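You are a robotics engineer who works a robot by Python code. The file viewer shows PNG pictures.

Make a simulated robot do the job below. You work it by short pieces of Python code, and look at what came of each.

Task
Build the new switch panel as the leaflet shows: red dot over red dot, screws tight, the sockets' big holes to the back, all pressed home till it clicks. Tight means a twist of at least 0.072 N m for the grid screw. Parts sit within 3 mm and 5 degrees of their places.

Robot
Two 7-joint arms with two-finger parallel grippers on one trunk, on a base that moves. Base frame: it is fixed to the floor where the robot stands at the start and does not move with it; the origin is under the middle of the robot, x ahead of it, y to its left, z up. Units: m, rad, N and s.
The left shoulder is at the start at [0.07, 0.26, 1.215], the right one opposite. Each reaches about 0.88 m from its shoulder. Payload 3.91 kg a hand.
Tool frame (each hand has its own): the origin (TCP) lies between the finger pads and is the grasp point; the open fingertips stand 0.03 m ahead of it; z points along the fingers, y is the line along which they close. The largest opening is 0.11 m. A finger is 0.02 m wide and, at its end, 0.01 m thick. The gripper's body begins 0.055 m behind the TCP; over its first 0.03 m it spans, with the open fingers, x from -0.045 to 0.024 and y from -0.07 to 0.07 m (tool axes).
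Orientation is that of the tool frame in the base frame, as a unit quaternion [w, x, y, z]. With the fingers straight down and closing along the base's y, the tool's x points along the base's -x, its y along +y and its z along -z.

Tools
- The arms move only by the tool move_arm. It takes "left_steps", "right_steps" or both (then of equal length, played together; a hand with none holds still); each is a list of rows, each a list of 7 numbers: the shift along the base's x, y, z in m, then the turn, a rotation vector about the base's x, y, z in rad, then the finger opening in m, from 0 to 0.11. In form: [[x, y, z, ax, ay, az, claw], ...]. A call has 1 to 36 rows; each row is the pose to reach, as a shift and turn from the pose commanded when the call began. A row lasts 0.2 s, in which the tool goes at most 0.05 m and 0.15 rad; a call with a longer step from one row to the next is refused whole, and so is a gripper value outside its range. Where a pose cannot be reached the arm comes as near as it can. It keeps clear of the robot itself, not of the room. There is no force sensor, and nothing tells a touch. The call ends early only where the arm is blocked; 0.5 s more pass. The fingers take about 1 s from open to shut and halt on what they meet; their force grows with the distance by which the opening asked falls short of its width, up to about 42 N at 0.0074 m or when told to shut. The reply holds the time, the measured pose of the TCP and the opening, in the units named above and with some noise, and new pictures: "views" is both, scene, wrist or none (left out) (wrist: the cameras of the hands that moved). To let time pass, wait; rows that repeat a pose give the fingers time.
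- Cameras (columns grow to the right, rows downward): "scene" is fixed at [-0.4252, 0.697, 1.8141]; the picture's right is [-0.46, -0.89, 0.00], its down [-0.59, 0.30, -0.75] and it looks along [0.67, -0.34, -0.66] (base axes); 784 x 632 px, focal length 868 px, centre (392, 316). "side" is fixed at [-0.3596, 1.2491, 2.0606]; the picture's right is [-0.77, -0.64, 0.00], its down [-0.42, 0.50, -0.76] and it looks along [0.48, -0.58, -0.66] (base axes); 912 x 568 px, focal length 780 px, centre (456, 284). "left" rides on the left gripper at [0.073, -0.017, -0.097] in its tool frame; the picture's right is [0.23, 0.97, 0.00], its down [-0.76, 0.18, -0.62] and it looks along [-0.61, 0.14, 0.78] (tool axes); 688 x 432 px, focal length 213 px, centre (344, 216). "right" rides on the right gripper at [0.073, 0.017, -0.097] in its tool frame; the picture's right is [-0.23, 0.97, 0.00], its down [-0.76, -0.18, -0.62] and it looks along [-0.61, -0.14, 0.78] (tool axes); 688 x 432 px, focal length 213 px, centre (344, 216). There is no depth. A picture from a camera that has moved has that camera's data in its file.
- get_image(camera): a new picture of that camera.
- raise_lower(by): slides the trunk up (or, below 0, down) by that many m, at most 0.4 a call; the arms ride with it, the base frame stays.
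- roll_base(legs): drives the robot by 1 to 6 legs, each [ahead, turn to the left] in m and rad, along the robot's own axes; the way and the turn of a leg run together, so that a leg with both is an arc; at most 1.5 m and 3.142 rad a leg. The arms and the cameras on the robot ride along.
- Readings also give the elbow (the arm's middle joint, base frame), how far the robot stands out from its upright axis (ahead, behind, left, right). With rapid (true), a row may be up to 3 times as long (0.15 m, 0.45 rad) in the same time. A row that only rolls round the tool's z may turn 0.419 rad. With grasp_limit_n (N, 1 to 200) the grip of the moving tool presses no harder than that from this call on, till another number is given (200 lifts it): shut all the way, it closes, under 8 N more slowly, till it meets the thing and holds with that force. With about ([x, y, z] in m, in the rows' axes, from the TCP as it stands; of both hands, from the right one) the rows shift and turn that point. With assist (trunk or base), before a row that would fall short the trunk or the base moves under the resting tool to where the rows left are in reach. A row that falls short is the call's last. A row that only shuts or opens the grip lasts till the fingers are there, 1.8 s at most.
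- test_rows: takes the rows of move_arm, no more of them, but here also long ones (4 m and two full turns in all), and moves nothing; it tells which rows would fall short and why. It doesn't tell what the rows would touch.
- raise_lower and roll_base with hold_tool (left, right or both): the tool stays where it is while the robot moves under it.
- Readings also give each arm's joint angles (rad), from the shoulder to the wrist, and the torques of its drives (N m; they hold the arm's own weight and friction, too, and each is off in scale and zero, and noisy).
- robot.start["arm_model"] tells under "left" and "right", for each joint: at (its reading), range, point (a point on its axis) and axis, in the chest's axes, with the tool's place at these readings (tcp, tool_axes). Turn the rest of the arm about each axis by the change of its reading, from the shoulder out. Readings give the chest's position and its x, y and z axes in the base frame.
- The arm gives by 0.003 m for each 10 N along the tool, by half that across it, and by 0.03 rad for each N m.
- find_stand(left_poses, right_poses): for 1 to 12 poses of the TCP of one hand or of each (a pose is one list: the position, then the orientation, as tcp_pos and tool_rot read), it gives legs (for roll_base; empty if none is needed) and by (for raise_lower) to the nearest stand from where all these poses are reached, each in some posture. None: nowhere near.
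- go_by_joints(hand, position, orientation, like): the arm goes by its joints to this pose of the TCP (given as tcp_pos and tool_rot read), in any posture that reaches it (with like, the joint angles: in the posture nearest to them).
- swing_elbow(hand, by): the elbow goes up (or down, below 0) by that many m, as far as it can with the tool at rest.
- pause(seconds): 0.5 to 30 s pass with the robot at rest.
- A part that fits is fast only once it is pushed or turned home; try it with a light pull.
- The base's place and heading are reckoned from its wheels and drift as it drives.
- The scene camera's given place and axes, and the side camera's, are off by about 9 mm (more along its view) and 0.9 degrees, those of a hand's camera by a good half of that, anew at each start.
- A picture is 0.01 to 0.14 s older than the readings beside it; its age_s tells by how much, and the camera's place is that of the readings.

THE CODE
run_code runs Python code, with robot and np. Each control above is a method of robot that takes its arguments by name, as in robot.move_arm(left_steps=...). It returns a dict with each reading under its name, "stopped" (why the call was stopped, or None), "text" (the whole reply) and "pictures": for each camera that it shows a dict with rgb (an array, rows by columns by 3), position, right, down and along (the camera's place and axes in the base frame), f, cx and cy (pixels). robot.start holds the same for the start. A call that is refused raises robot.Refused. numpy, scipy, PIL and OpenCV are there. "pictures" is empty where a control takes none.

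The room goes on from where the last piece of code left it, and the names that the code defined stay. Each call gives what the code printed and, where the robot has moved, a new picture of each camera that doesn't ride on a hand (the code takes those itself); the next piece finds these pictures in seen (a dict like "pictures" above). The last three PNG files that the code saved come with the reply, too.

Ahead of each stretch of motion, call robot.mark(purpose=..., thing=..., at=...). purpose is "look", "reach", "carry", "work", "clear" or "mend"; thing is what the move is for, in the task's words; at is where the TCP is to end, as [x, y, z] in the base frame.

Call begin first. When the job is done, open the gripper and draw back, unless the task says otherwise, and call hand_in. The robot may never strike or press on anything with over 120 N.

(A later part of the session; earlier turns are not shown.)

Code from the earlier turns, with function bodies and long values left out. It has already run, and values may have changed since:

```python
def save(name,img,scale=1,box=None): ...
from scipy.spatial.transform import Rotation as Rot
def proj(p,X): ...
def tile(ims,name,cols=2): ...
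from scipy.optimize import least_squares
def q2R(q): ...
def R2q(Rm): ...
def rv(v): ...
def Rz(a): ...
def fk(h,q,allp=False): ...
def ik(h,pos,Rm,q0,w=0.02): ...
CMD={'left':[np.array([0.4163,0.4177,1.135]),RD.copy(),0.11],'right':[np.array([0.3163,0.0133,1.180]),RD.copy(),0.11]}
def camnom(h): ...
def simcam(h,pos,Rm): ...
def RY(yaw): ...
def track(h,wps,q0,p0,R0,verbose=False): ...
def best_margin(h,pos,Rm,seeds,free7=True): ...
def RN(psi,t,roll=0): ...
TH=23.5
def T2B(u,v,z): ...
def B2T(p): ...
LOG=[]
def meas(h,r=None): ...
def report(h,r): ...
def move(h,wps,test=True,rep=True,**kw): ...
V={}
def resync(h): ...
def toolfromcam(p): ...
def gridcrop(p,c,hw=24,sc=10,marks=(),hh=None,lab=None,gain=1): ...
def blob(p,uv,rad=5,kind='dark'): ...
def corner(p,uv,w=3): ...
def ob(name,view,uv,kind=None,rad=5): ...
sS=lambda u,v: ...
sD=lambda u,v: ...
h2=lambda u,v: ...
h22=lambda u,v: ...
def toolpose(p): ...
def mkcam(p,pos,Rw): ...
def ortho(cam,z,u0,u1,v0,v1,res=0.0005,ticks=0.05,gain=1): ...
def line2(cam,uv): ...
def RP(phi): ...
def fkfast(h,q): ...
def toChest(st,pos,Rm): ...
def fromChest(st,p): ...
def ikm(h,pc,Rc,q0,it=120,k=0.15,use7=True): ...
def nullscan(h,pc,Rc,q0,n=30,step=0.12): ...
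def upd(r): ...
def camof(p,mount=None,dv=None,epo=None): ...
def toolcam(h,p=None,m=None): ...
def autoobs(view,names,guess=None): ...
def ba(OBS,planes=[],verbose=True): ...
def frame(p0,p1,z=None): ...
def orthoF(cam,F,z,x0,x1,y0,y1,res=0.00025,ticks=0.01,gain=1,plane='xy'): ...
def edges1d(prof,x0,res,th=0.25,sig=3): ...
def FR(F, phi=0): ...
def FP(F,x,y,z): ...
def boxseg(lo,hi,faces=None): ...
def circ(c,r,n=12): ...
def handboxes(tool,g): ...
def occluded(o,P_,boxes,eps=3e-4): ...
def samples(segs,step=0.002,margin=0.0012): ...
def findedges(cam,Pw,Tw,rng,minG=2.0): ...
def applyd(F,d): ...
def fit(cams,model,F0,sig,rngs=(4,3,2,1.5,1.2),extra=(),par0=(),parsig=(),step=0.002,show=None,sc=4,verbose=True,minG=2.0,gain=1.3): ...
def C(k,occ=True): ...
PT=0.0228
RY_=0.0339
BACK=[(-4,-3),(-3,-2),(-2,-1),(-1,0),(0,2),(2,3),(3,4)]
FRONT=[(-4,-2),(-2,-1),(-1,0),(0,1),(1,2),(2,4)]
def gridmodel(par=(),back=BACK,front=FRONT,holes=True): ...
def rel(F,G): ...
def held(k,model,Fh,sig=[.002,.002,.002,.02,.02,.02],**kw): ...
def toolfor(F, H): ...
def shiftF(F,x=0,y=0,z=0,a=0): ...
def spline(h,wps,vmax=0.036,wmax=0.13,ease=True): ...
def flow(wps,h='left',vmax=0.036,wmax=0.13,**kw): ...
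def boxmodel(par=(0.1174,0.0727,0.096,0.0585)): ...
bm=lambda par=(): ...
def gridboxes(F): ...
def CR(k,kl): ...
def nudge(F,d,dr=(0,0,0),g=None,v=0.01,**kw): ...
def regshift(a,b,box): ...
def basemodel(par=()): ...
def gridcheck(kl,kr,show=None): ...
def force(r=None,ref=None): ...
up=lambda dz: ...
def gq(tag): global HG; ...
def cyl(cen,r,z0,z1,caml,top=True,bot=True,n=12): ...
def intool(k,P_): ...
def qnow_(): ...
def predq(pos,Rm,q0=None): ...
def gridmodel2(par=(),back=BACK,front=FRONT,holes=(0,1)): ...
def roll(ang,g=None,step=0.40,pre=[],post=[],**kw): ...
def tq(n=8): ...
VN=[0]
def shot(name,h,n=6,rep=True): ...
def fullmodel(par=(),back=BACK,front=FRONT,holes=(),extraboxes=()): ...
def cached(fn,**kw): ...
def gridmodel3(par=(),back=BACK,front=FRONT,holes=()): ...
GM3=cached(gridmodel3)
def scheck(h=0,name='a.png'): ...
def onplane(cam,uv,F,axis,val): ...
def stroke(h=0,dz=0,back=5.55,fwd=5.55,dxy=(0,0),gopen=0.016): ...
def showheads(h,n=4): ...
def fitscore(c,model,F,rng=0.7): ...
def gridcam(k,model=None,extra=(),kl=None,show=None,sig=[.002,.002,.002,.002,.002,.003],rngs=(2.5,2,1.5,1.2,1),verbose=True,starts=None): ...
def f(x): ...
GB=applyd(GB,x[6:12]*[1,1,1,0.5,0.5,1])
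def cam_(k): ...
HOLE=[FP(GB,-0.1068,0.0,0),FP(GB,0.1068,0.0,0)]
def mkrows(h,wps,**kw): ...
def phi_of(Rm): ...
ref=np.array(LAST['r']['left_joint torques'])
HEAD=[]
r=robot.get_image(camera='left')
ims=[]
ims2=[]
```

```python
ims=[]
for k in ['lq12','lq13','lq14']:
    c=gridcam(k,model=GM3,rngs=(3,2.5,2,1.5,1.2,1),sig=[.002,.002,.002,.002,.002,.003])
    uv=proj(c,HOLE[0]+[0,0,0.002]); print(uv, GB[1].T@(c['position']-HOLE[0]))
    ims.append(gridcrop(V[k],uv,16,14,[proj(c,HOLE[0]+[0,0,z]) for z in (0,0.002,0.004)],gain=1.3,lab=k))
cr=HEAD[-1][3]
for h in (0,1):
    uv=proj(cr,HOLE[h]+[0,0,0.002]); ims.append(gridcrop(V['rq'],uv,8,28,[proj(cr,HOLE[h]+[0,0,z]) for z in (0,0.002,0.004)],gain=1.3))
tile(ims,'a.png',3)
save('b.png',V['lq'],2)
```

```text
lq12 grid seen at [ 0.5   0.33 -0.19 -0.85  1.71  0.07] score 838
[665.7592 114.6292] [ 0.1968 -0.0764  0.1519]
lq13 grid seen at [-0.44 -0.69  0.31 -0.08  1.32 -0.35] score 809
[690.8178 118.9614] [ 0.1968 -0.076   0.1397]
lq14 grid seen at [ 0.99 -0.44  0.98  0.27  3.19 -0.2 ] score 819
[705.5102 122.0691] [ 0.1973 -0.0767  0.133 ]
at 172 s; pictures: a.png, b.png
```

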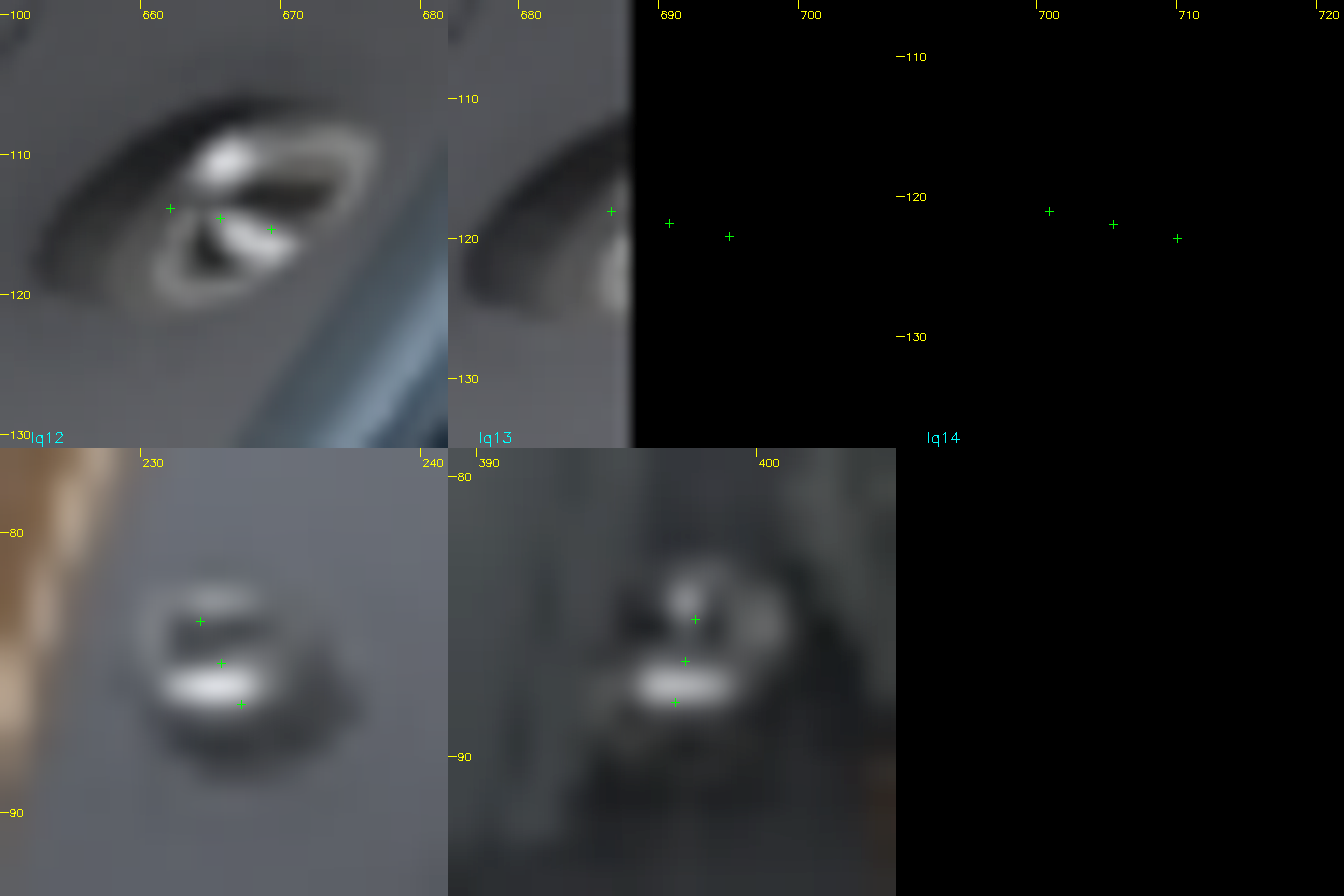

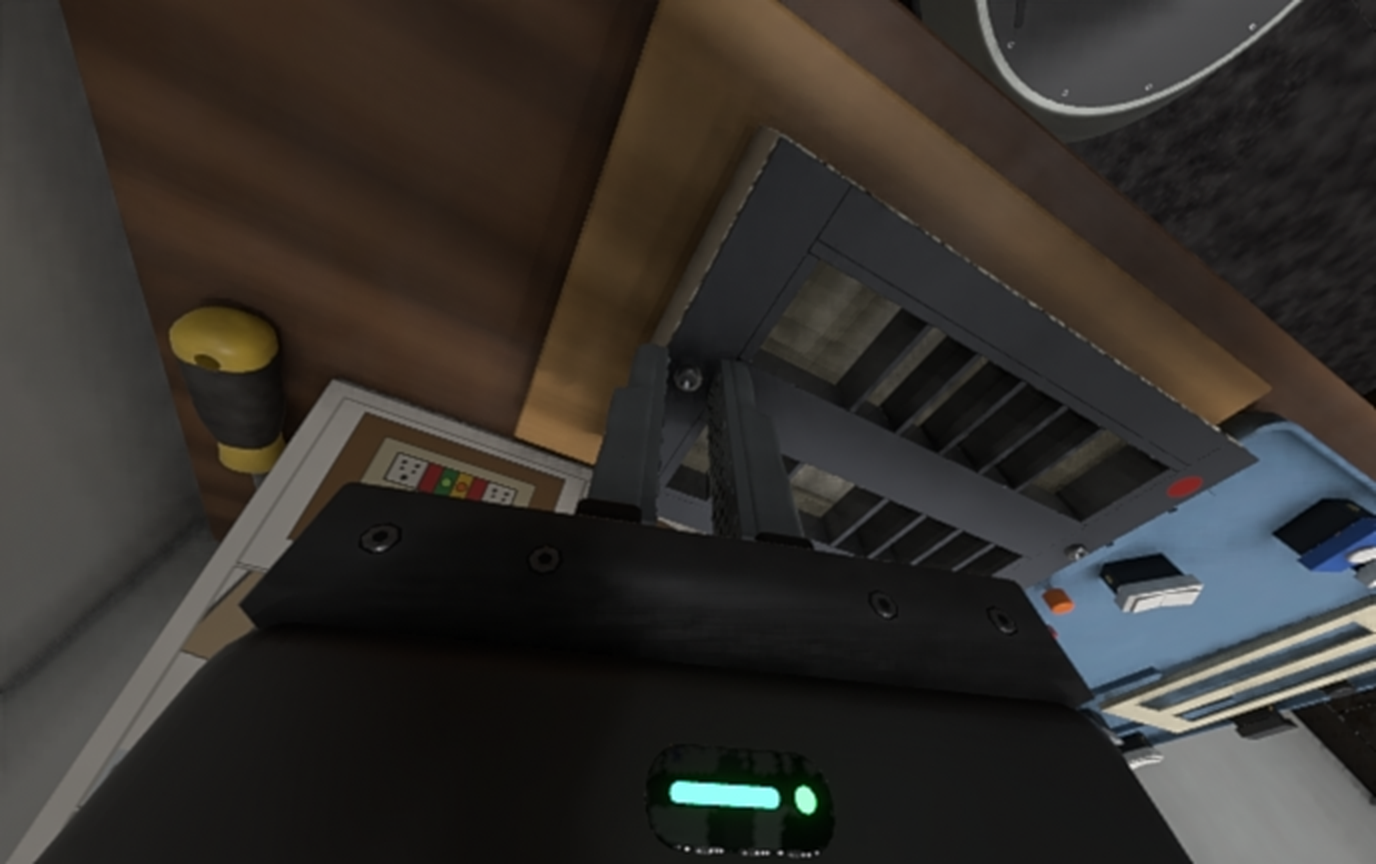

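```python
p,Rm,g=CMD['left']; print(phi_of(Rm))
robot.mark(purpose='clear',thing='grid screw',at=[float(x) for x in p+[0,0,0.03]])
move('left',[(p+[0,0,0.02],Rm,0.02,0.012)],rep=False)
Wc=T2B(-0.026,0.516,0.856)
robot.mark(purpose='reach',thing='white switch',at=[float(x) for x in Wc+[0,0,0.025]])
wps=[(T2B(0.31,0.487,0.962),RP(-66),0.035),(T2B(0.10,0.505,0.962),RP(-52),0.062),(Wc+[0,0,0.066],RP(-46),0.066),(Wc+[0,0,0.046],RP(-46),0.066,0.012)]
r=flow(wps)
shot('lq','left',8); save('a.png',V['lq'],2)
print(B2T(r['left_elbow']))
```

```text
283.5117346432203
left t 175.5 stop None pos [0.4637 0.2302 0.9017] err mm [ 0.9  0.6 -0.3] rot err mrad [-1.7 -1.1  1.2] grip 0.0654 q [1.415, 1.018, -2.122, 1.976, -0.953, -0.33, -2.278]
lq tool-cmd mm [0.65 0.33 0.25] mrad [-1.5 -1.2  0.2] meas-cam [ 0.44  0.54 -1.1 ]
[-0.2098  0.5718  1.3008]
at 176 s; pictures: scene, side, a.png
```

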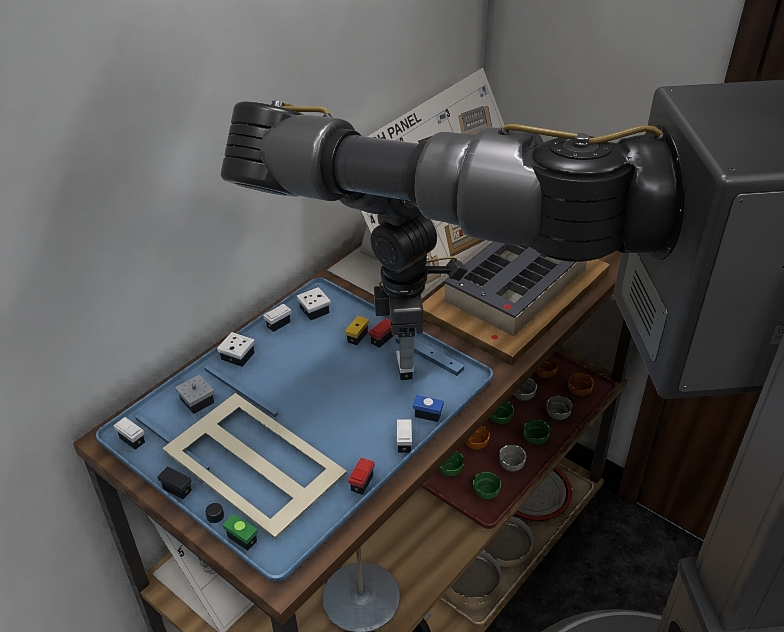

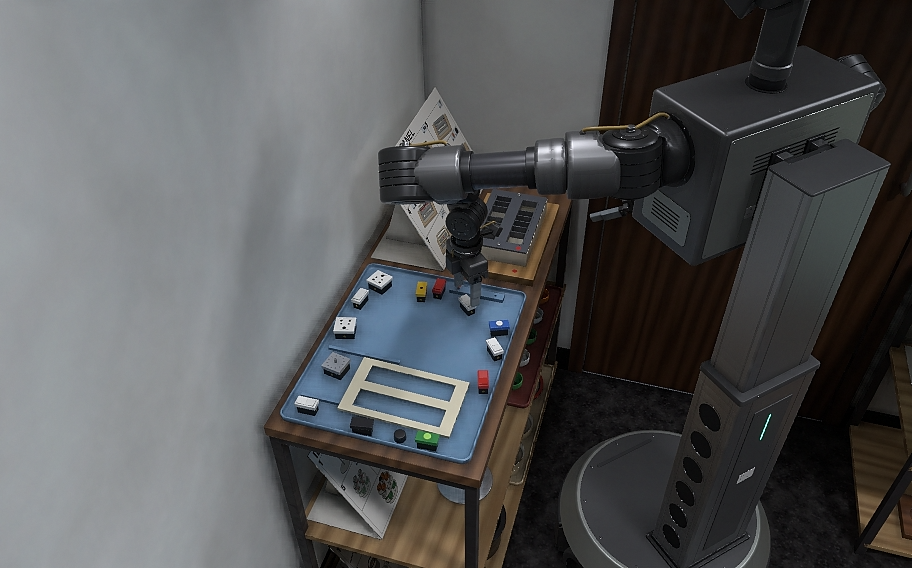

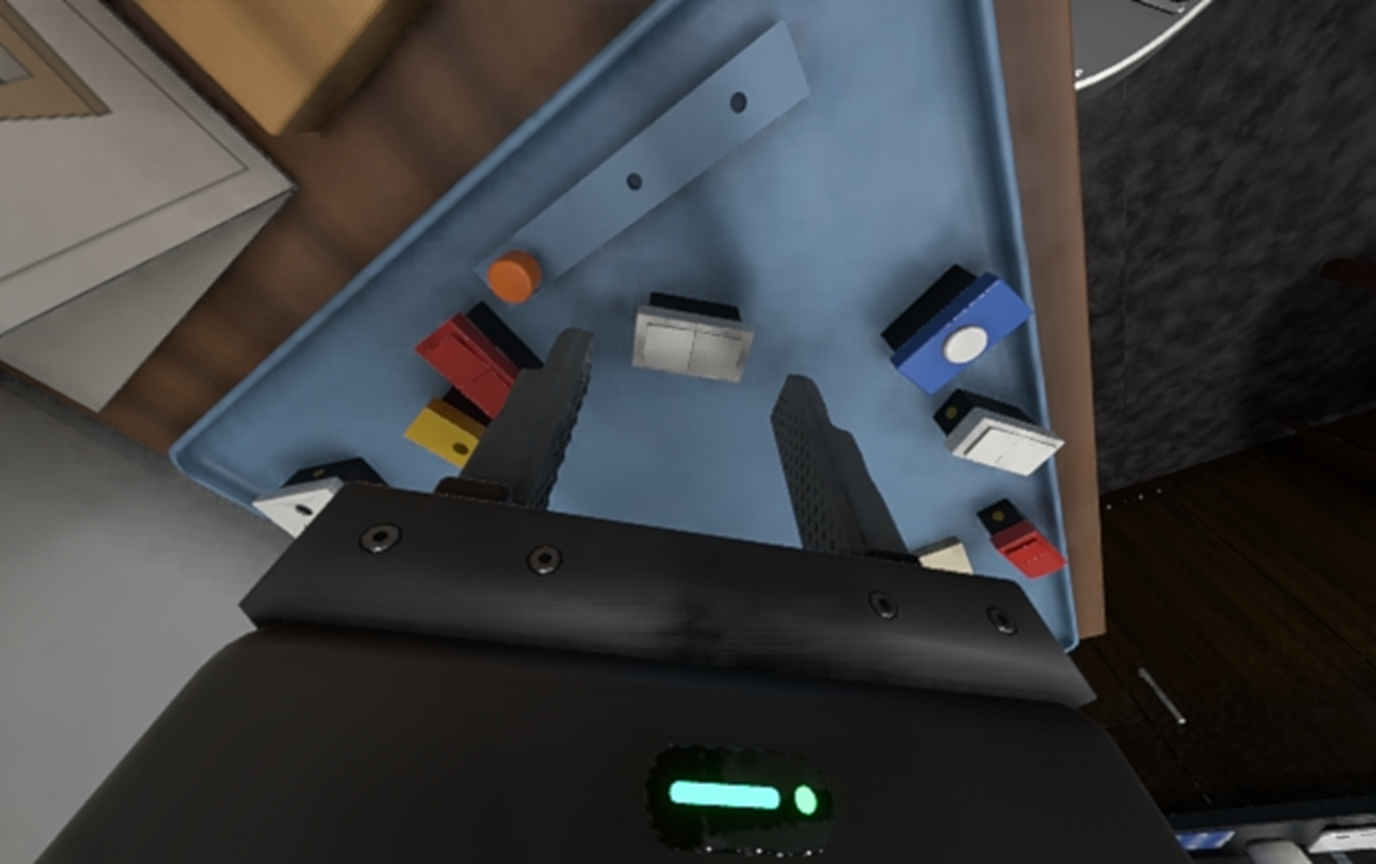

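```python
tile([gridcrop(V['lq'],(346,169),36,19,hh=28,gain=1.8)],'a.png',1)
tile([gridcrop(V['lq'],(478,165),44,8,hh=40,gain=1.8),gridcrop(V['lq'],(498,216),44,8,hh=40,gain=1.8),gridcrop(V['lq'],(240,180),44,8,hh=40,gain=1.8),gridcrop(V['lq'],(505,268),44,8,hh=40,gain=1.8)],'b.png',2)
```

```text
at 176 s; pictures: a.png, b.png
```

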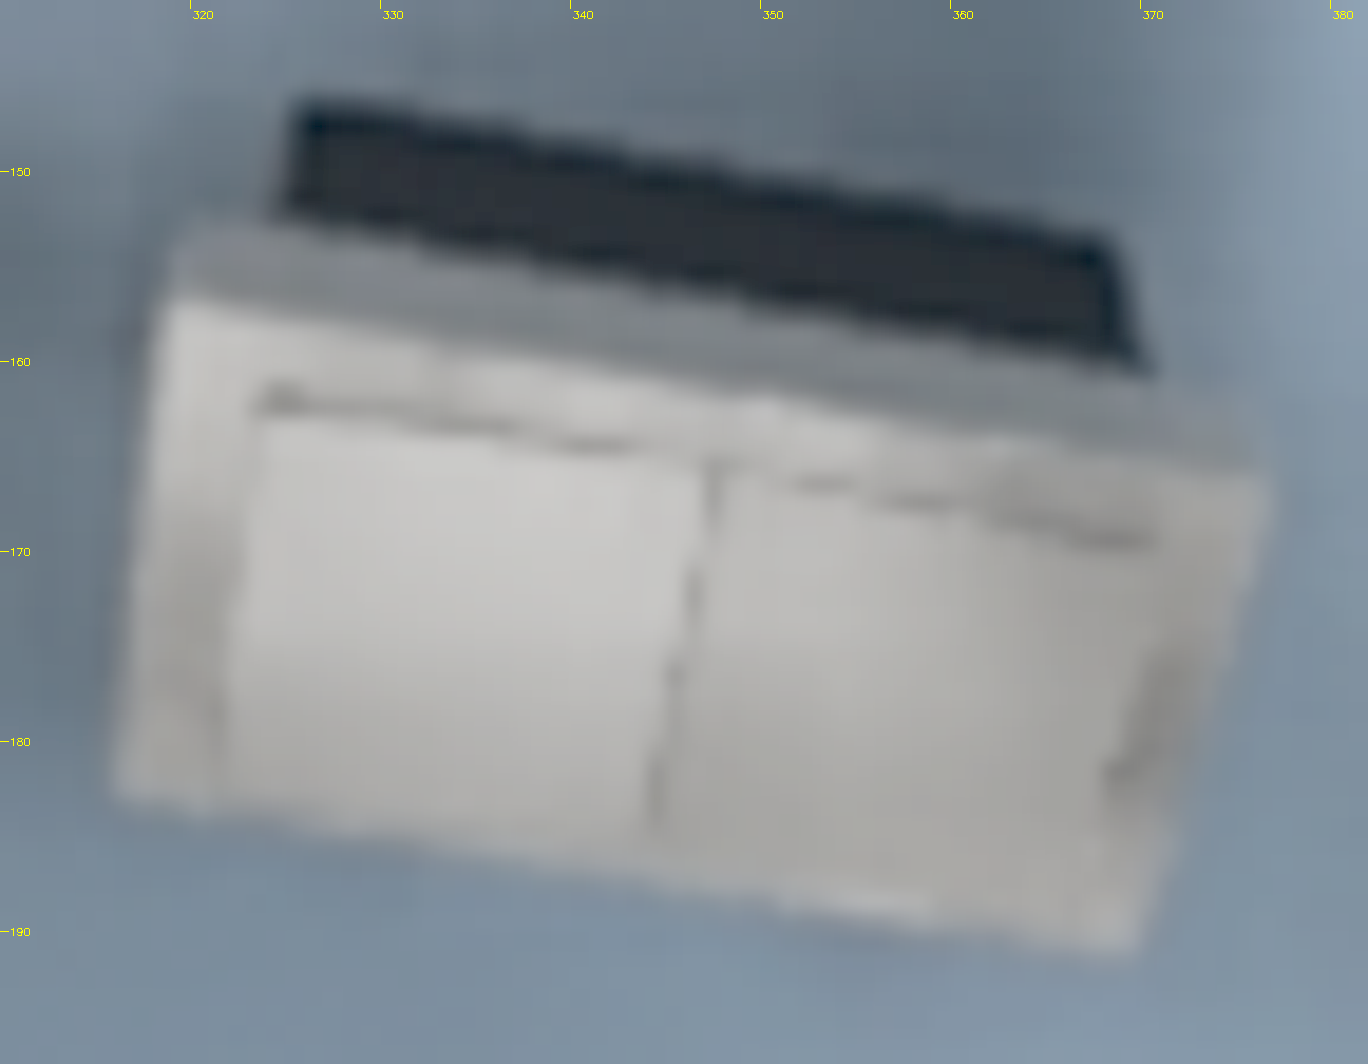

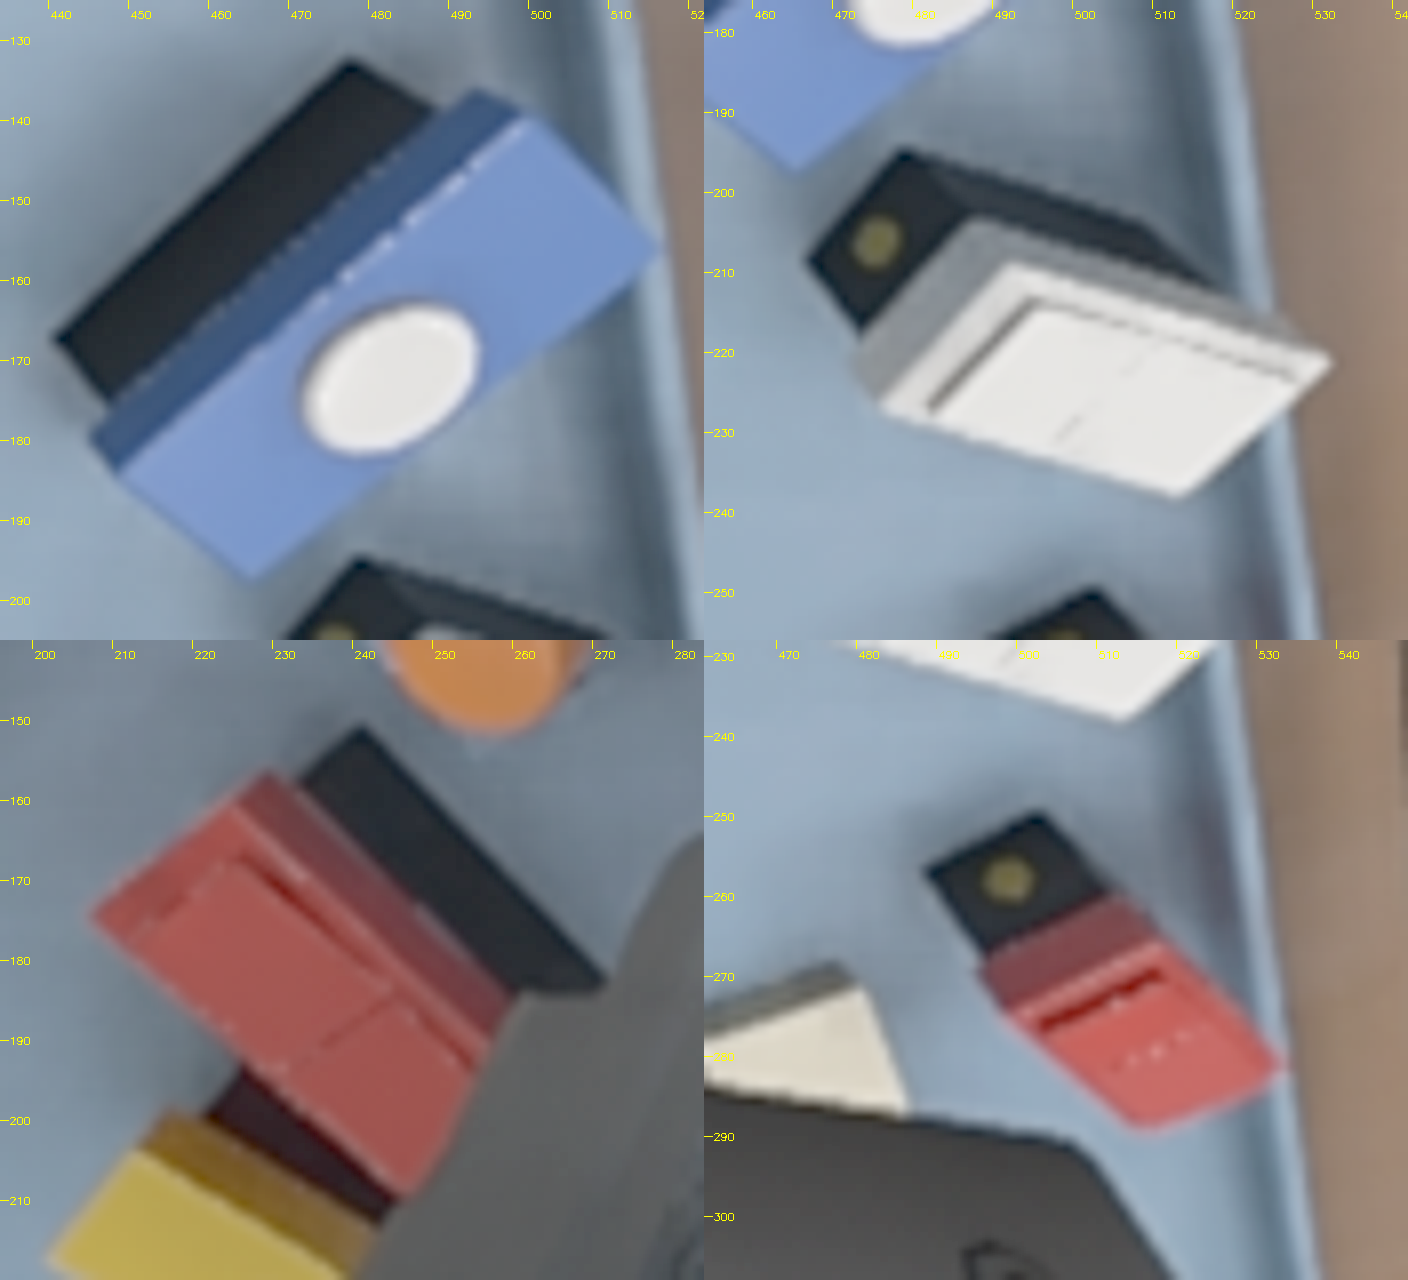

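```python
c=C('lq')
ZF=0.826
def TF(u,v,ang,z):  # module frame: y along the long axis at angle ang (table), origin at the flange's top centre
    return (T2B(u,v,z),Rz(TH-90+ang-90))
print(Rz(TH-90)@[1,0,0], T2B(1,0,0)-T2B(0,0,0))
obs={'Wc':dict(p=(-0.026,0.516,44),top=[(318.6,156.6),(377.3,166.0),(369.7,191.8),(315.6,183.2)],fb=[],bb=[(325.3,145.8),(368.7,153.2)]),
'blue':dict(p=(-0.066,0.427,113),top=[(499.8,139.3),(516.8,156.2),(465.5,197.8),(448.7,184.0)],fb=[(493.7,135.8),(445,179.7)],bb=[(477.8,132.3),(440.3,167.2)]),
'Wd':dict(p=(-0.143,0.420,40),top=[(492.3,208.8),(532.7,221.2),(513.5,238.3),(476,227)],fb=[(487.5,202.8),(472.3,221.5)],bb=[(479,194.3),(466.7,208.5),(509,204.5)])}
def res(x):
    W,L,t,w,l,h=x[:6]; out=[]
    for i,(k,o) in enumerate(obs.items()):
        F=TF(x[6+3*i],x[7+3*i],x[8+3*i],ZF+t+h)
        for nm,(a,b,z) in (('top',(W,L,0)),('fb',(W,L,-t)),('bb',(w,l,-t-h))):
            P_=proj(c,np.array([FP(F,sx*a/2,sy*b/2,z) for sx in(-1,1) for sy in(-1,1)]))
            for q in o[nm]:
                d=P_-q; out+=list(d[np.argmin((d**2).sum(1))])
    return np.array(out)
x0=np.r_[.0225,.045,.007,.02,.038,.022,np.ravel([o['p'] for o in obs.values()])]
s=least_squares(res,x0,x_scale=[1e-3]*6+[1e-3,1e-3,1]*3); print(np.round(s.x[:6]*1e3,2),s.x[6:].reshape(3,3),np.round(s.fun,1))
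```

```text
[ 0.3987 -0.9171  0.    ] [ 0.3987 -0.9171  0.    ]
[21.89 43.37  8.04 18.13 36.91 19.64] [[ -0.0257   0.5152  47.3044]
 [ -0.0786   0.4274 112.586 ]
 [ -0.1452   0.421   38.9813]] [ 0.1  0.1 -0.5  0.3 -0.1 -0.8  0.4 -0.3  0.3  0.2 -0.   0.2  0.2 -0.1  0.4  0.3 -0.   0.  -0.5  0.7 -0.1 -0.4 -0.5 -0.  -0.  -0.2  0.4  0.1  0.7  0.2 -0.3
 -0.  -0.2 -0.5 -0.3  0.1  0.6  0.8 -0.6 -0.  -0.2 -0.1 -0.1  0.   0.3 -0.5]
at 176 s; pictures: none, as the robot has not moved
```

```python
MD=dict(W=.022,L=.0437,t=.008,w=.0182,l=.037,h=.0198)
def modmodel(par=(),dbl=False,**kw):
    d=dict(MD); d.update(kw)
    if len(par): d.update(dict(zip('WLtwlh',par)))
    W,L,t,w,l,h=[d[k] for k in 'WLtwlh']
    if dbl: W+=PT; w+=PT
    f=((-W/2,-L/2,-t),(W/2,L/2,0)); b=((-w/2,-l/2,-t-h),(w/2,l/2,-t))
    segs=boxseg(*f)+boxseg(*b,'bot')+boxseg(*b,'vert')
    return segs,[f,b]
MM=cached(modmodel); MM2=cached(modmodel,dbl=True)
def tpose(F):
    p=B2T(F[0]); y=Rz(90-TH)@F[1][:,1]; return np.round(p,4).tolist(),round(float(np.degrees(np.arctan2(y[1],y[0]))),2)
F0=TF(-0.0257,0.5152,47.3,ZF+0.0278)
o=fit([c],MM,F0,[.002,.002,.001,.003,.003,.05],rngs=(2,1.5,1.2,1),show='a.png',sc=14,step=0.001,gain=1.8); print(tpose(o['F']))
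FW=o['F']
for nm,F1 in (('blue',TF(-0.0786,0.4274,112.6,ZF+.0278)),('Wd',TF(-0.1452,0.421,39,ZF+.0278)),('Wc',F0)):
    o=fit([c],modmodel,F1,[.002,.002,.0003,.002,.002,.05],rngs=(2,1.5,1.2,1),par0=[MD[k] for k in 'WLtwlh'],parsig=[.001]*6,step=0.001); print(nm,tpose(o['F']))
```

```text
fit d [ 0.19 -0.08  0.34  0.59 -0.99 -3.87] sd [0.18 0.07 0.37 2.8  2.52 4.23]  n [(243, 245)] mad [0.11]
([-0.0256, 0.515, 0.8541], 47.08)
fit d [ 0.32  0.06  0.   -0.19  0.02 -4.06] sd [0.26 0.07 0.29 1.93 2.   4.9 ] par [22.03 43.8   8.62 18.01 37.34 19.53] n [(244, 245)] mad [0.1]
blue ([-0.0783, 0.4276, 0.8538], 112.37)
fit d [-0.06  0.08  0.02 -0.07  0.39  0.37] sd [0.16 0.37 0.29 1.97 1.92 4.4 ] par [22.1  44.31  8.44 18.44 37.   19.58] n [(290, 300)] mad [0.07]
Wd ([-0.1452, 0.4211, 0.8538], 39.02)
fit d [-0.05 -0.1   0.01  0.13 -0.02 -4.56] sd [0.17 0.08 0.3  1.95 1.99 4.04] par [21.99 43.73  8.46 18.14 37.16 19.85] n [(243, 243)] mad [0.08]
Wc ([-0.0258, 0.5152, 0.8538], 47.04)
at 176 s; pictures: a.png
```

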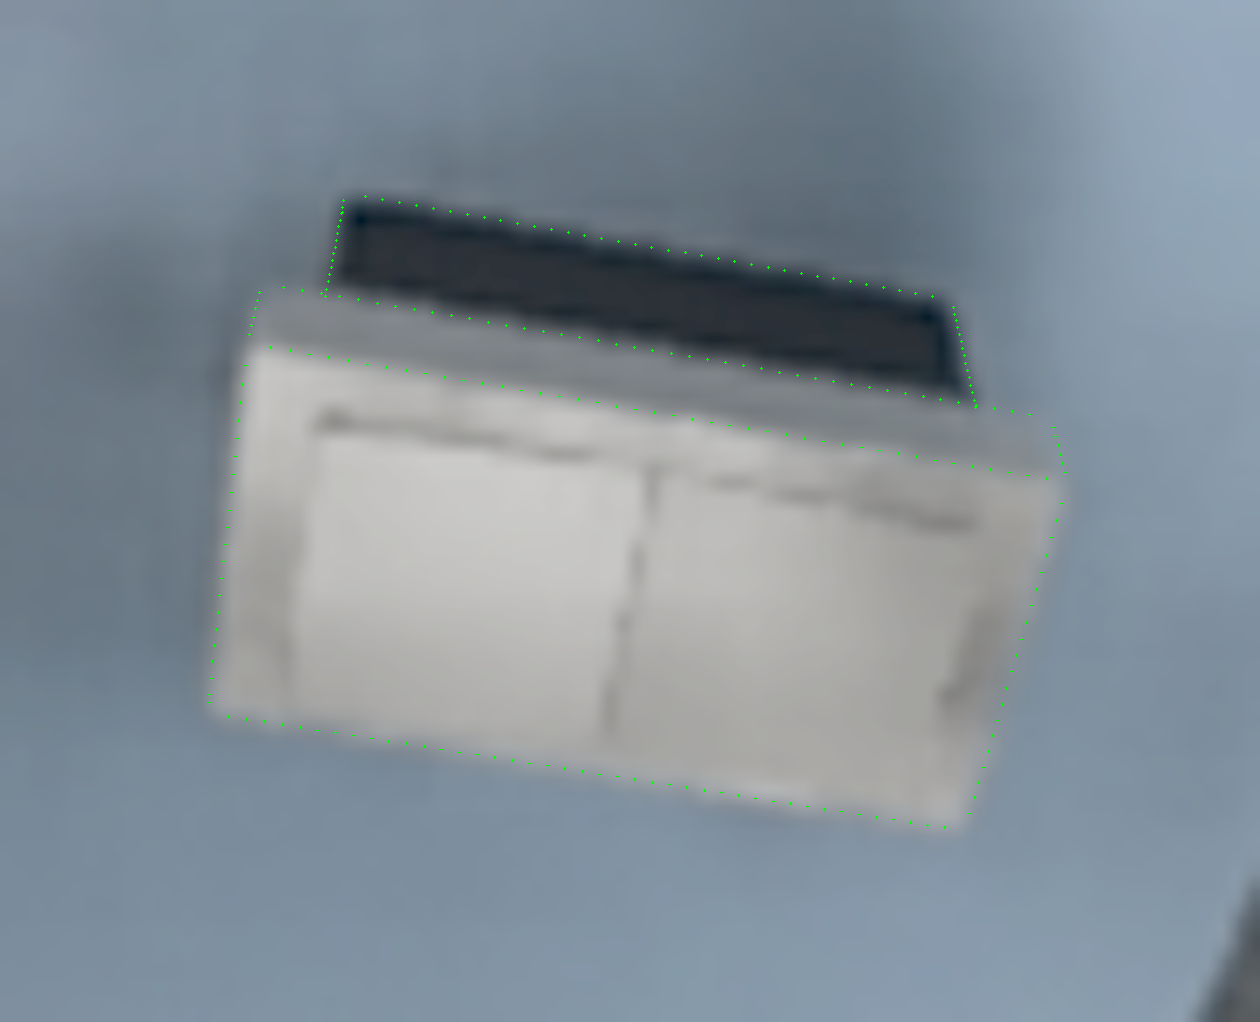

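```python
MD.update(W=.02205,L=.0439,t=.0085,w=.0182,l=.0372,h=.0197); MM=cached(modmodel); MM2=cached(modmodel,dbl=True)
ZT=0.0235
def level(F):
    a=np.degrees(np.arctan2(F[1][1,0],F[1][0,0])); return (F[0],Rz(a))
def locate(ks,F0,model=None,sig=[.002,.002,.001,.002,.002,.05],rngs=(3,2,1.5,1.2,1),show=None,**kw):
    o=fit([C(k) for k in ks],model or MM,F0,sig,rngs=rngs,step=0.001,show=show,sc=10,gain=1.8,**kw); print('pose',tpose(o['F'])); return level(o['F'])
K1='lq%d'%VN[0]
FW=locate([K1],FW)
move('left',[(FW[0]+[0,0,ZT],FR(FW,0),0.056,0.008)])
shot('lq','left',8); K2='lq%d'%VN[0]
F2=locate([K2],FW,show='a.png'); F12=locate([K1,K2],FW,sig=[.002,.002,.003,.002,.002,.05])
print('in tool',intool(K2,F2[0])*1e3,intool(K2,F12[0])*1e3)
```

```text
fit d [-0.37 -0.07 -0.57  0.21 -0.18 -0.79] sd [0.17 0.07 0.37 1.93 1.82 4.  ]  n [(243, 245)] mad [0.09]
pose ([-0.0259, 0.5152, 0.8536], 47.03)
left t 176.8 stop None pos [0.4633 0.2282 0.8788] err mm [ 1.2 -1.   1.7] rot err mrad [-1.2  1.6 -1.2] grip 0.0558 q [1.351, 0.991, -2.119, 1.918, -0.901, -0.344, -2.264]
lq tool-cmd mm [ 1.33 -0.57  2.03] mrad [-1.4 -0.7 -2. ] meas-cam [-0.34 -0.89 -0.6 ]
fit d [-0.    0.97  1.    0.26 -0.29 -0.39] sd [0.17 0.09 0.33 1.94 1.82 4.31]  n [(253, 255)] mad [0.14]
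pose ([-0.0253, 0.5159, 0.8546], 47.01)
fit d [0.77 0.53 2.09 0.2  0.54 3.24] sd [0.17 0.09 0.35 1.96 1.77 3.73]  n [(242, 245), (238, 255)] mad [0.23, 0.34]
pose ([-0.025, 0.5151, 0.8557], 47.22)
in tool [-0.123   0.506  24.5282] [ 0.6479  0.9445 23.4401]
at 177 s; pictures: scene, side, a.png
```

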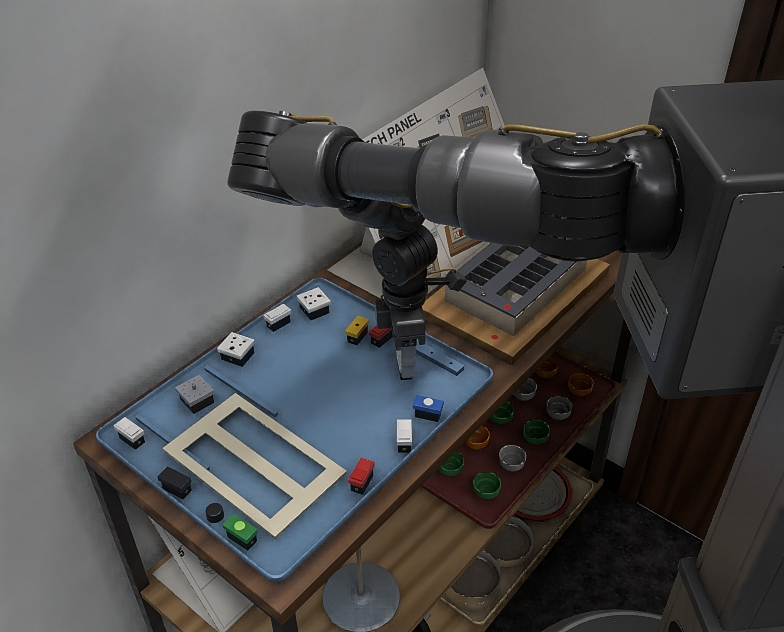

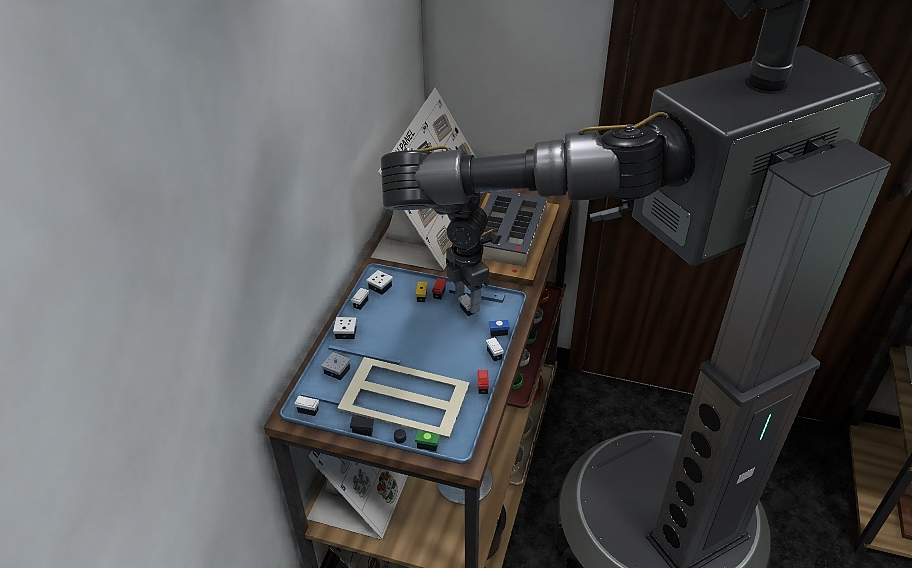

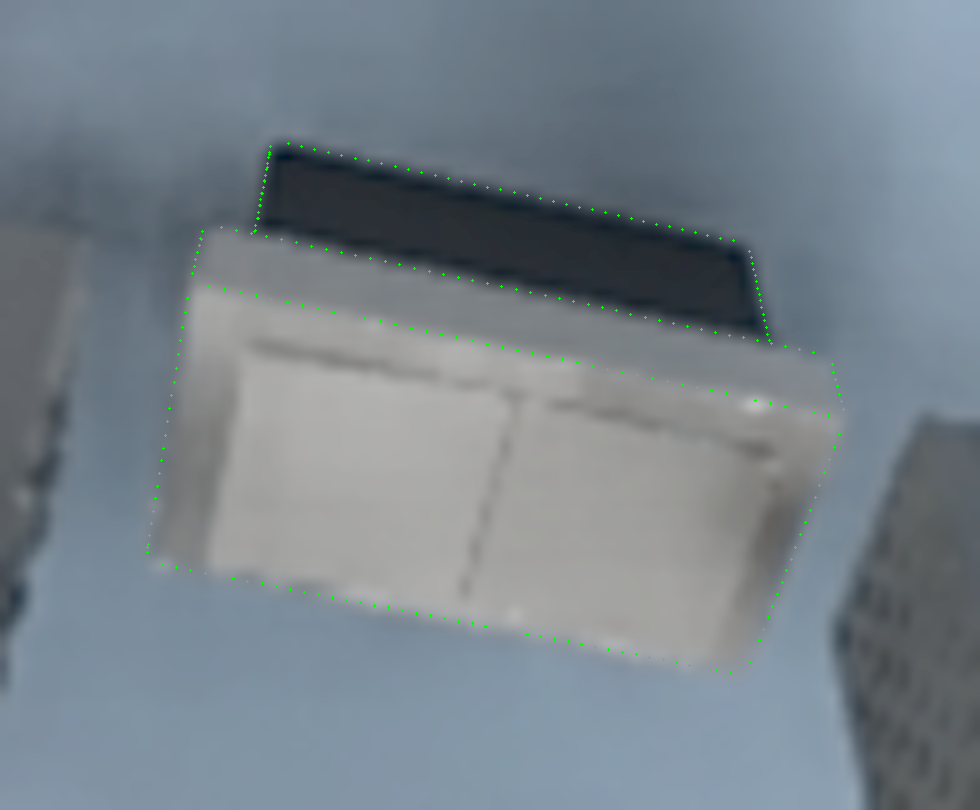

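```python
p,Rm,g=CMD['left']
move('left',[(p,Rm,0.0)])
def slot(row,i):
    a,b=(BACK if row=='B' else FRONT)[i]; return (FP(GB,(a+b)/2*PT,RY_ if row=='B' else -RY_,MD['t']),GB[1])
H0=(np.array([0,0,0.0245]),np.diag([1.,-1,-1]))
def heldfit(model=None,H=None,k='lq',show='a.png',sig=[.002,.001,.002,.01,.03,.015]):
    o=held(k,model or MM,H or H0,sig=sig,rngs=(3,2,1.5,1.2,1),step=0.001,show=show,sc=10,gain=1.8); Hh=o['H']
    print('held at',np.round(Hh[0]*1e3,2),'rot',np.round(Rot.from_matrix(Hh[1]@(H or H0)[1].T).as_rotvec()*1e3,1)); return Hh
shot('lq','left',8); Hh=heldfit()
tile([gridcrop(V['lq'],(344,185),60,10,hh=45,gain=1.6)],'b.png',1)
```

```text
left t 177.9 stop None pos [0.463  0.2285 0.8784] err mm [ 0.9 -0.7  1.3] rot err mrad [-1.2  1.6 -1.2] grip 0.0429 q [1.349, 0.993, -2.119, 1.916, -0.899, -0.346, -2.265]
lq tool-cmd mm [ 1.03 -0.25  1.66] mrad [-2.1 -0.7 -2.2] meas-cam [-0.35 -0.93 -0.65]
fit d [0.24 0.08 0.68 1.52 1.16 4.88] sd [0.23 0.18 0.42 7.96 4.37 5.8 ]  n [(200, 200)] mad [0.09]
held at [ 0.24 -0.08 23.82] rot [ 1.5 -1.2 -4.9]
at 178 s; pictures: scene, side, a.png, b.png
```

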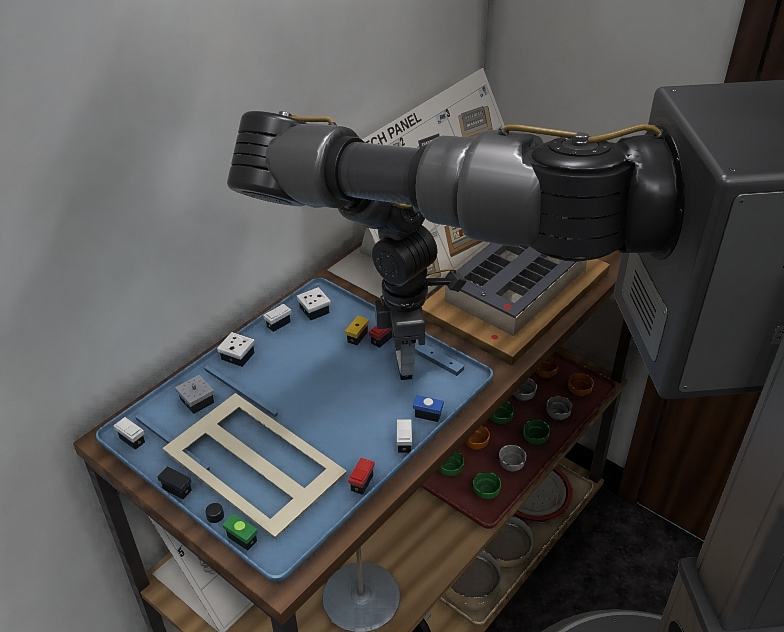

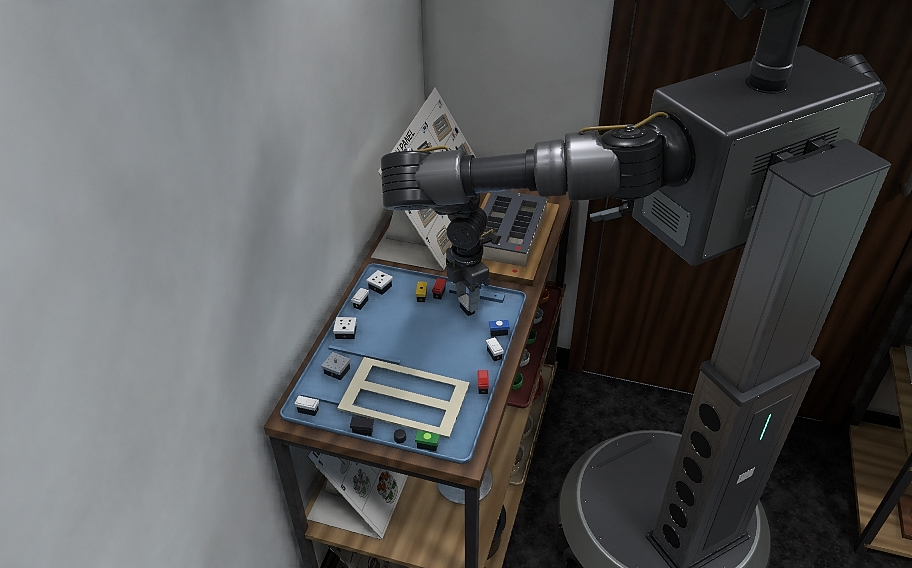

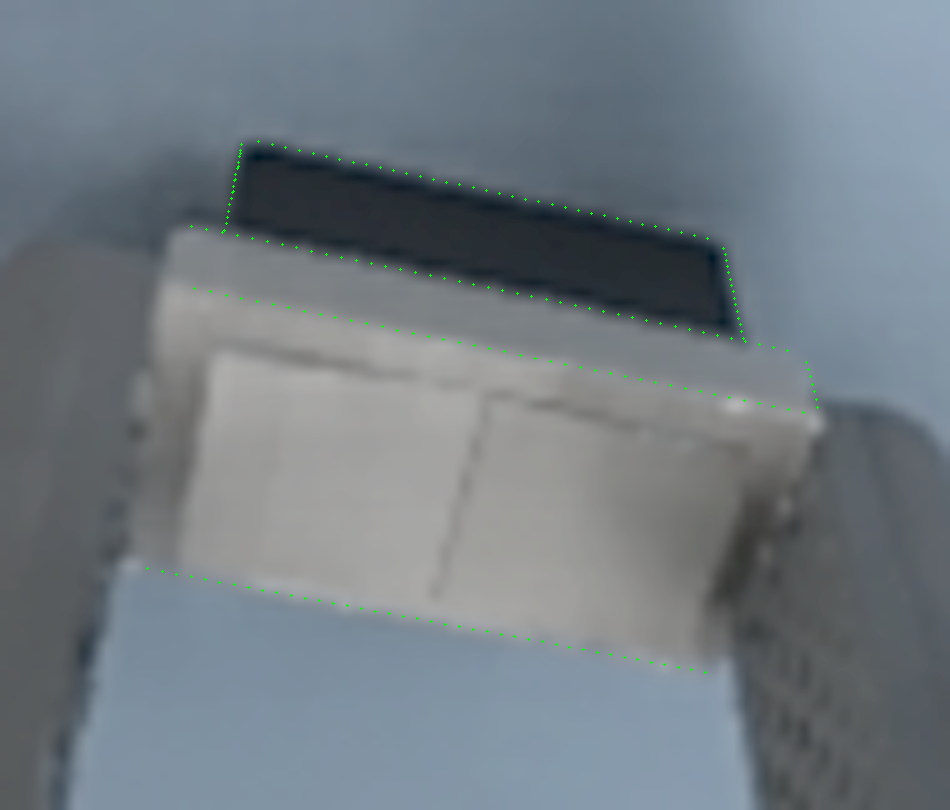

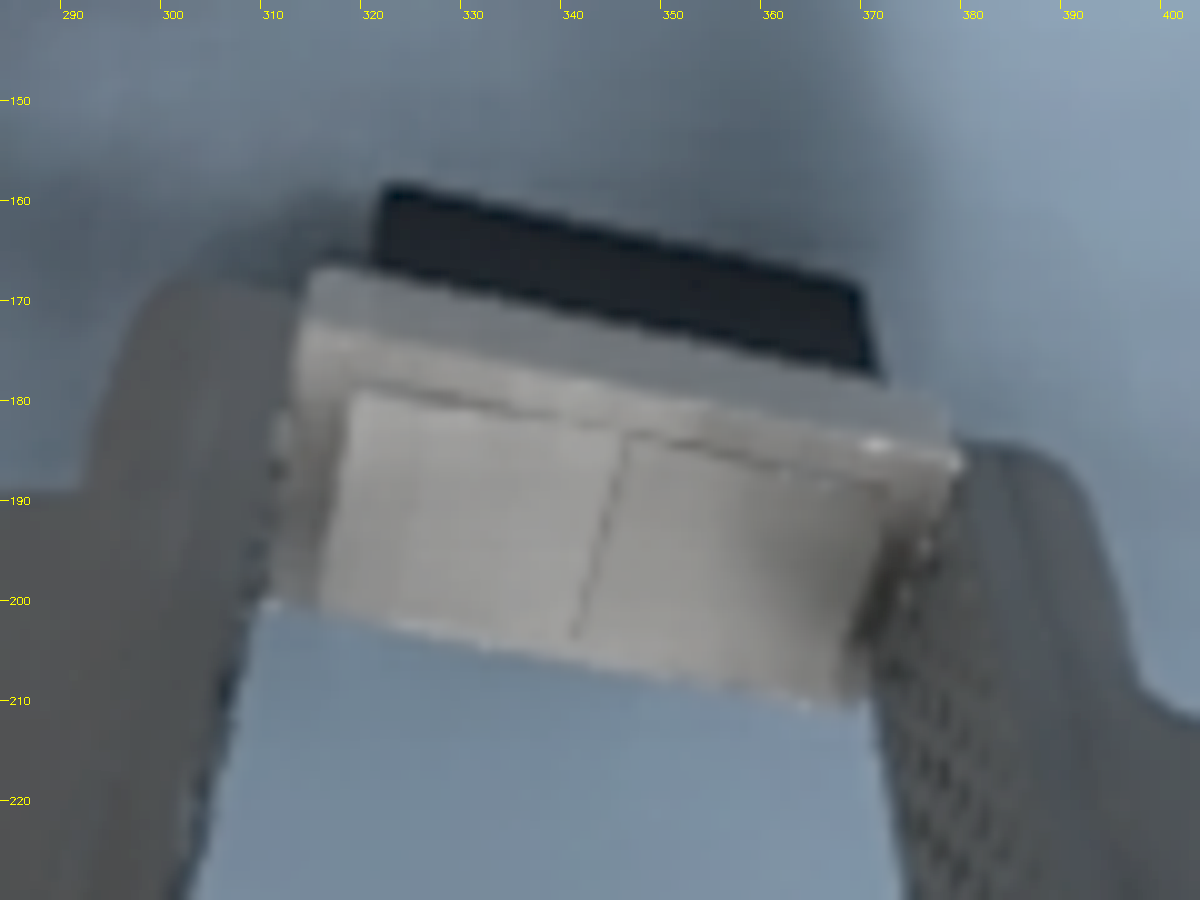

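```python
PLACED={}   # key -> (F, model)
def occl():
    return [(F,lo,hi) for F,m in PLACED.values() for lo,hi in m()[1]]
def gmodel():
    back=[ab for i,ab in enumerate(BACK) if ('B',i) not in PLACED]; front=[ab for i,ab in enumerate(FRONT) if ('F',i) not in PLACED]
    segs,bx=gridmodel3(back=back,front=front)
    segs=segs+boxseg((-.1175,-.0726,-.0043),(.1175,.0726,0),'top')*(len(PLACED)>=4)
    for F,m in PLACED.values():
        o=GB[1].T@(F[0]-GB[0]); Rr=GB[1].T@F[1]; lo,hi=m()[1][0]
        segs=segs+[(Rr@a+o,Rr@b+o) for a,b in boxseg(lo,hi,'top')]*USEP[0]
    return lambda par=():(segs,bx)
USEP=[0]
def pcheck(S,Hh,model=None,name='a.png',flip=False,sigm=[.0015,.0015,.0015,.004,.015,.006]):
    model=model or MM
    shot('lq','left',8,rep=False); shot('rq','right',8)
    a,Ra=C('lq')['tool']; Fm=(a+Ra@Hh[0],Ra@Hh[1]); ex=occl()+[(Fm,np.array(lo)-.001,np.array(hi)+.001) for lo,hi in model()[1]]
    gm=gmodel()
    cl=gridcam('lq',model=gm,extra=ex,rngs=(3,2.5,2,1.5,1.2,1)); cr=gridcam('rq',kl='lq',model=gm,extra=ex,rngs=(2.5,2,1.5,1.2,1),sig=[.002,.001,.001,.002,.002,.003])
    a,Ra=cl['tool']; Fm=(a+Ra@Hh[0],Ra@Hh[1]); cr['occ']=cr['occ'][:5]+handboxes(cl['tool'],V['lq']['grip'])
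    ex=occl()+[(GB,lo,hi) for lo,hi in gm()[1]]
    o=fit([cl,cr],model,Fm,sigm,rngs=(2,1.5,1.2,1),step=0.001,extra=ex,sc=9,gain=1.8)
    S2=(S[0],S[1]@Rz(180)) if flip else S; F=o['F']
    Rq=GB[1].T@(F[1]@S2[1].T)@GB[1]; rr=Rot.from_matrix(Rq).as_rotvec()*1e3
    top=GB[1].T@(F[0]-S[0])*1e3; bot=GB[1].T@(FP(F,0,0,-MD['t']-MD['h'])-FP(S,0,0,-MD['t']-MD['h']))*1e3
    pc,Rc,g=CMD['left']
    print('via hand',np.round(GB[1].T@(Fm[0]-S[0])*1e3,2),'| both: top',np.round(top,2),'bottom',np.round(bot[:2],2),'rot',np.round(rr,1),'| cmd',np.round(GB[1].T@(pc+Rc@Hh[0]-S[0])*1e3,2),'F',force(ref=ref))
    tile(o['ims'],name,2); return dict(top=top,bot=bot,rot=rr,F=F,cl=cl,cr=cr)
S=slot('B',0); HT=MD['t']+MD['h']
def sq(Hh): return (Hh[0]*[1,0,1],rv(Rot.from_matrix(Hh[1]@H0[1].T).as_rotvec()*[0,1,0])@H0[1])
Hh=sq(Hh); pt,Rt=toolfor(S,Hh); p,Rm,g=CMD['left']
robot.mark(purpose='carry',thing='white switch',at=[float(x) for x in pt])
up=np.array([0,0,1.])
wps=[(p+0.03*up,Rm,0.0,0.02),(T2B(0.02,0.512,0.945),RP(-32),0.0),(T2B(0.11,0.517,0.966),RP(-10),0.0),(pt+(MD['h']+0.019)*up,Rt,0.0),(pt+(MD['h']+0.004)*up,Rt,0.0,0.01)]
r=flow(wps); ref=np.array(r['left_joint torques'])
o=pcheck(S,Hh); tile([V['lq']['rgb'],V['rq']['rgb']],'b.png',2)
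```

```text
left t 180.7 stop None pos [0.5479 0.0434 0.9463] err mm [ 0.2 -0.3  0.7] rot err mrad [ 0.8 -0.5  2.3] grip 0.0429 q [1.47, 0.55, -1.934, 1.599, -1.155, -0.101, -1.316]
lq grid seen at [ 1.02  1.76  0.22  1.   -0.56  0.3 ] score 569
rq grid seen at [-0.17  0.34  0.52 -3.21  0.35 -1.89] score 851
fit d [ -0.28   0.23   0.17   0.4  -21.41   1.99] sd [0.12 0.13 0.19 3.72 3.9  3.61]  n [(188, 192), (177, 177)] mad [0.2, 0.21]
via hand [-0.34 -1.17 24.  ] | both: top [-0.62 -0.94 24.17] bottom [ 0.04 -0.88] rot [  2.  -23.5   3.9] | cmd [ 0.02  0.01 23.7 ] F [0. 0. 0.]
at 181 s; pictures: scene, side, a.png, b.png
```

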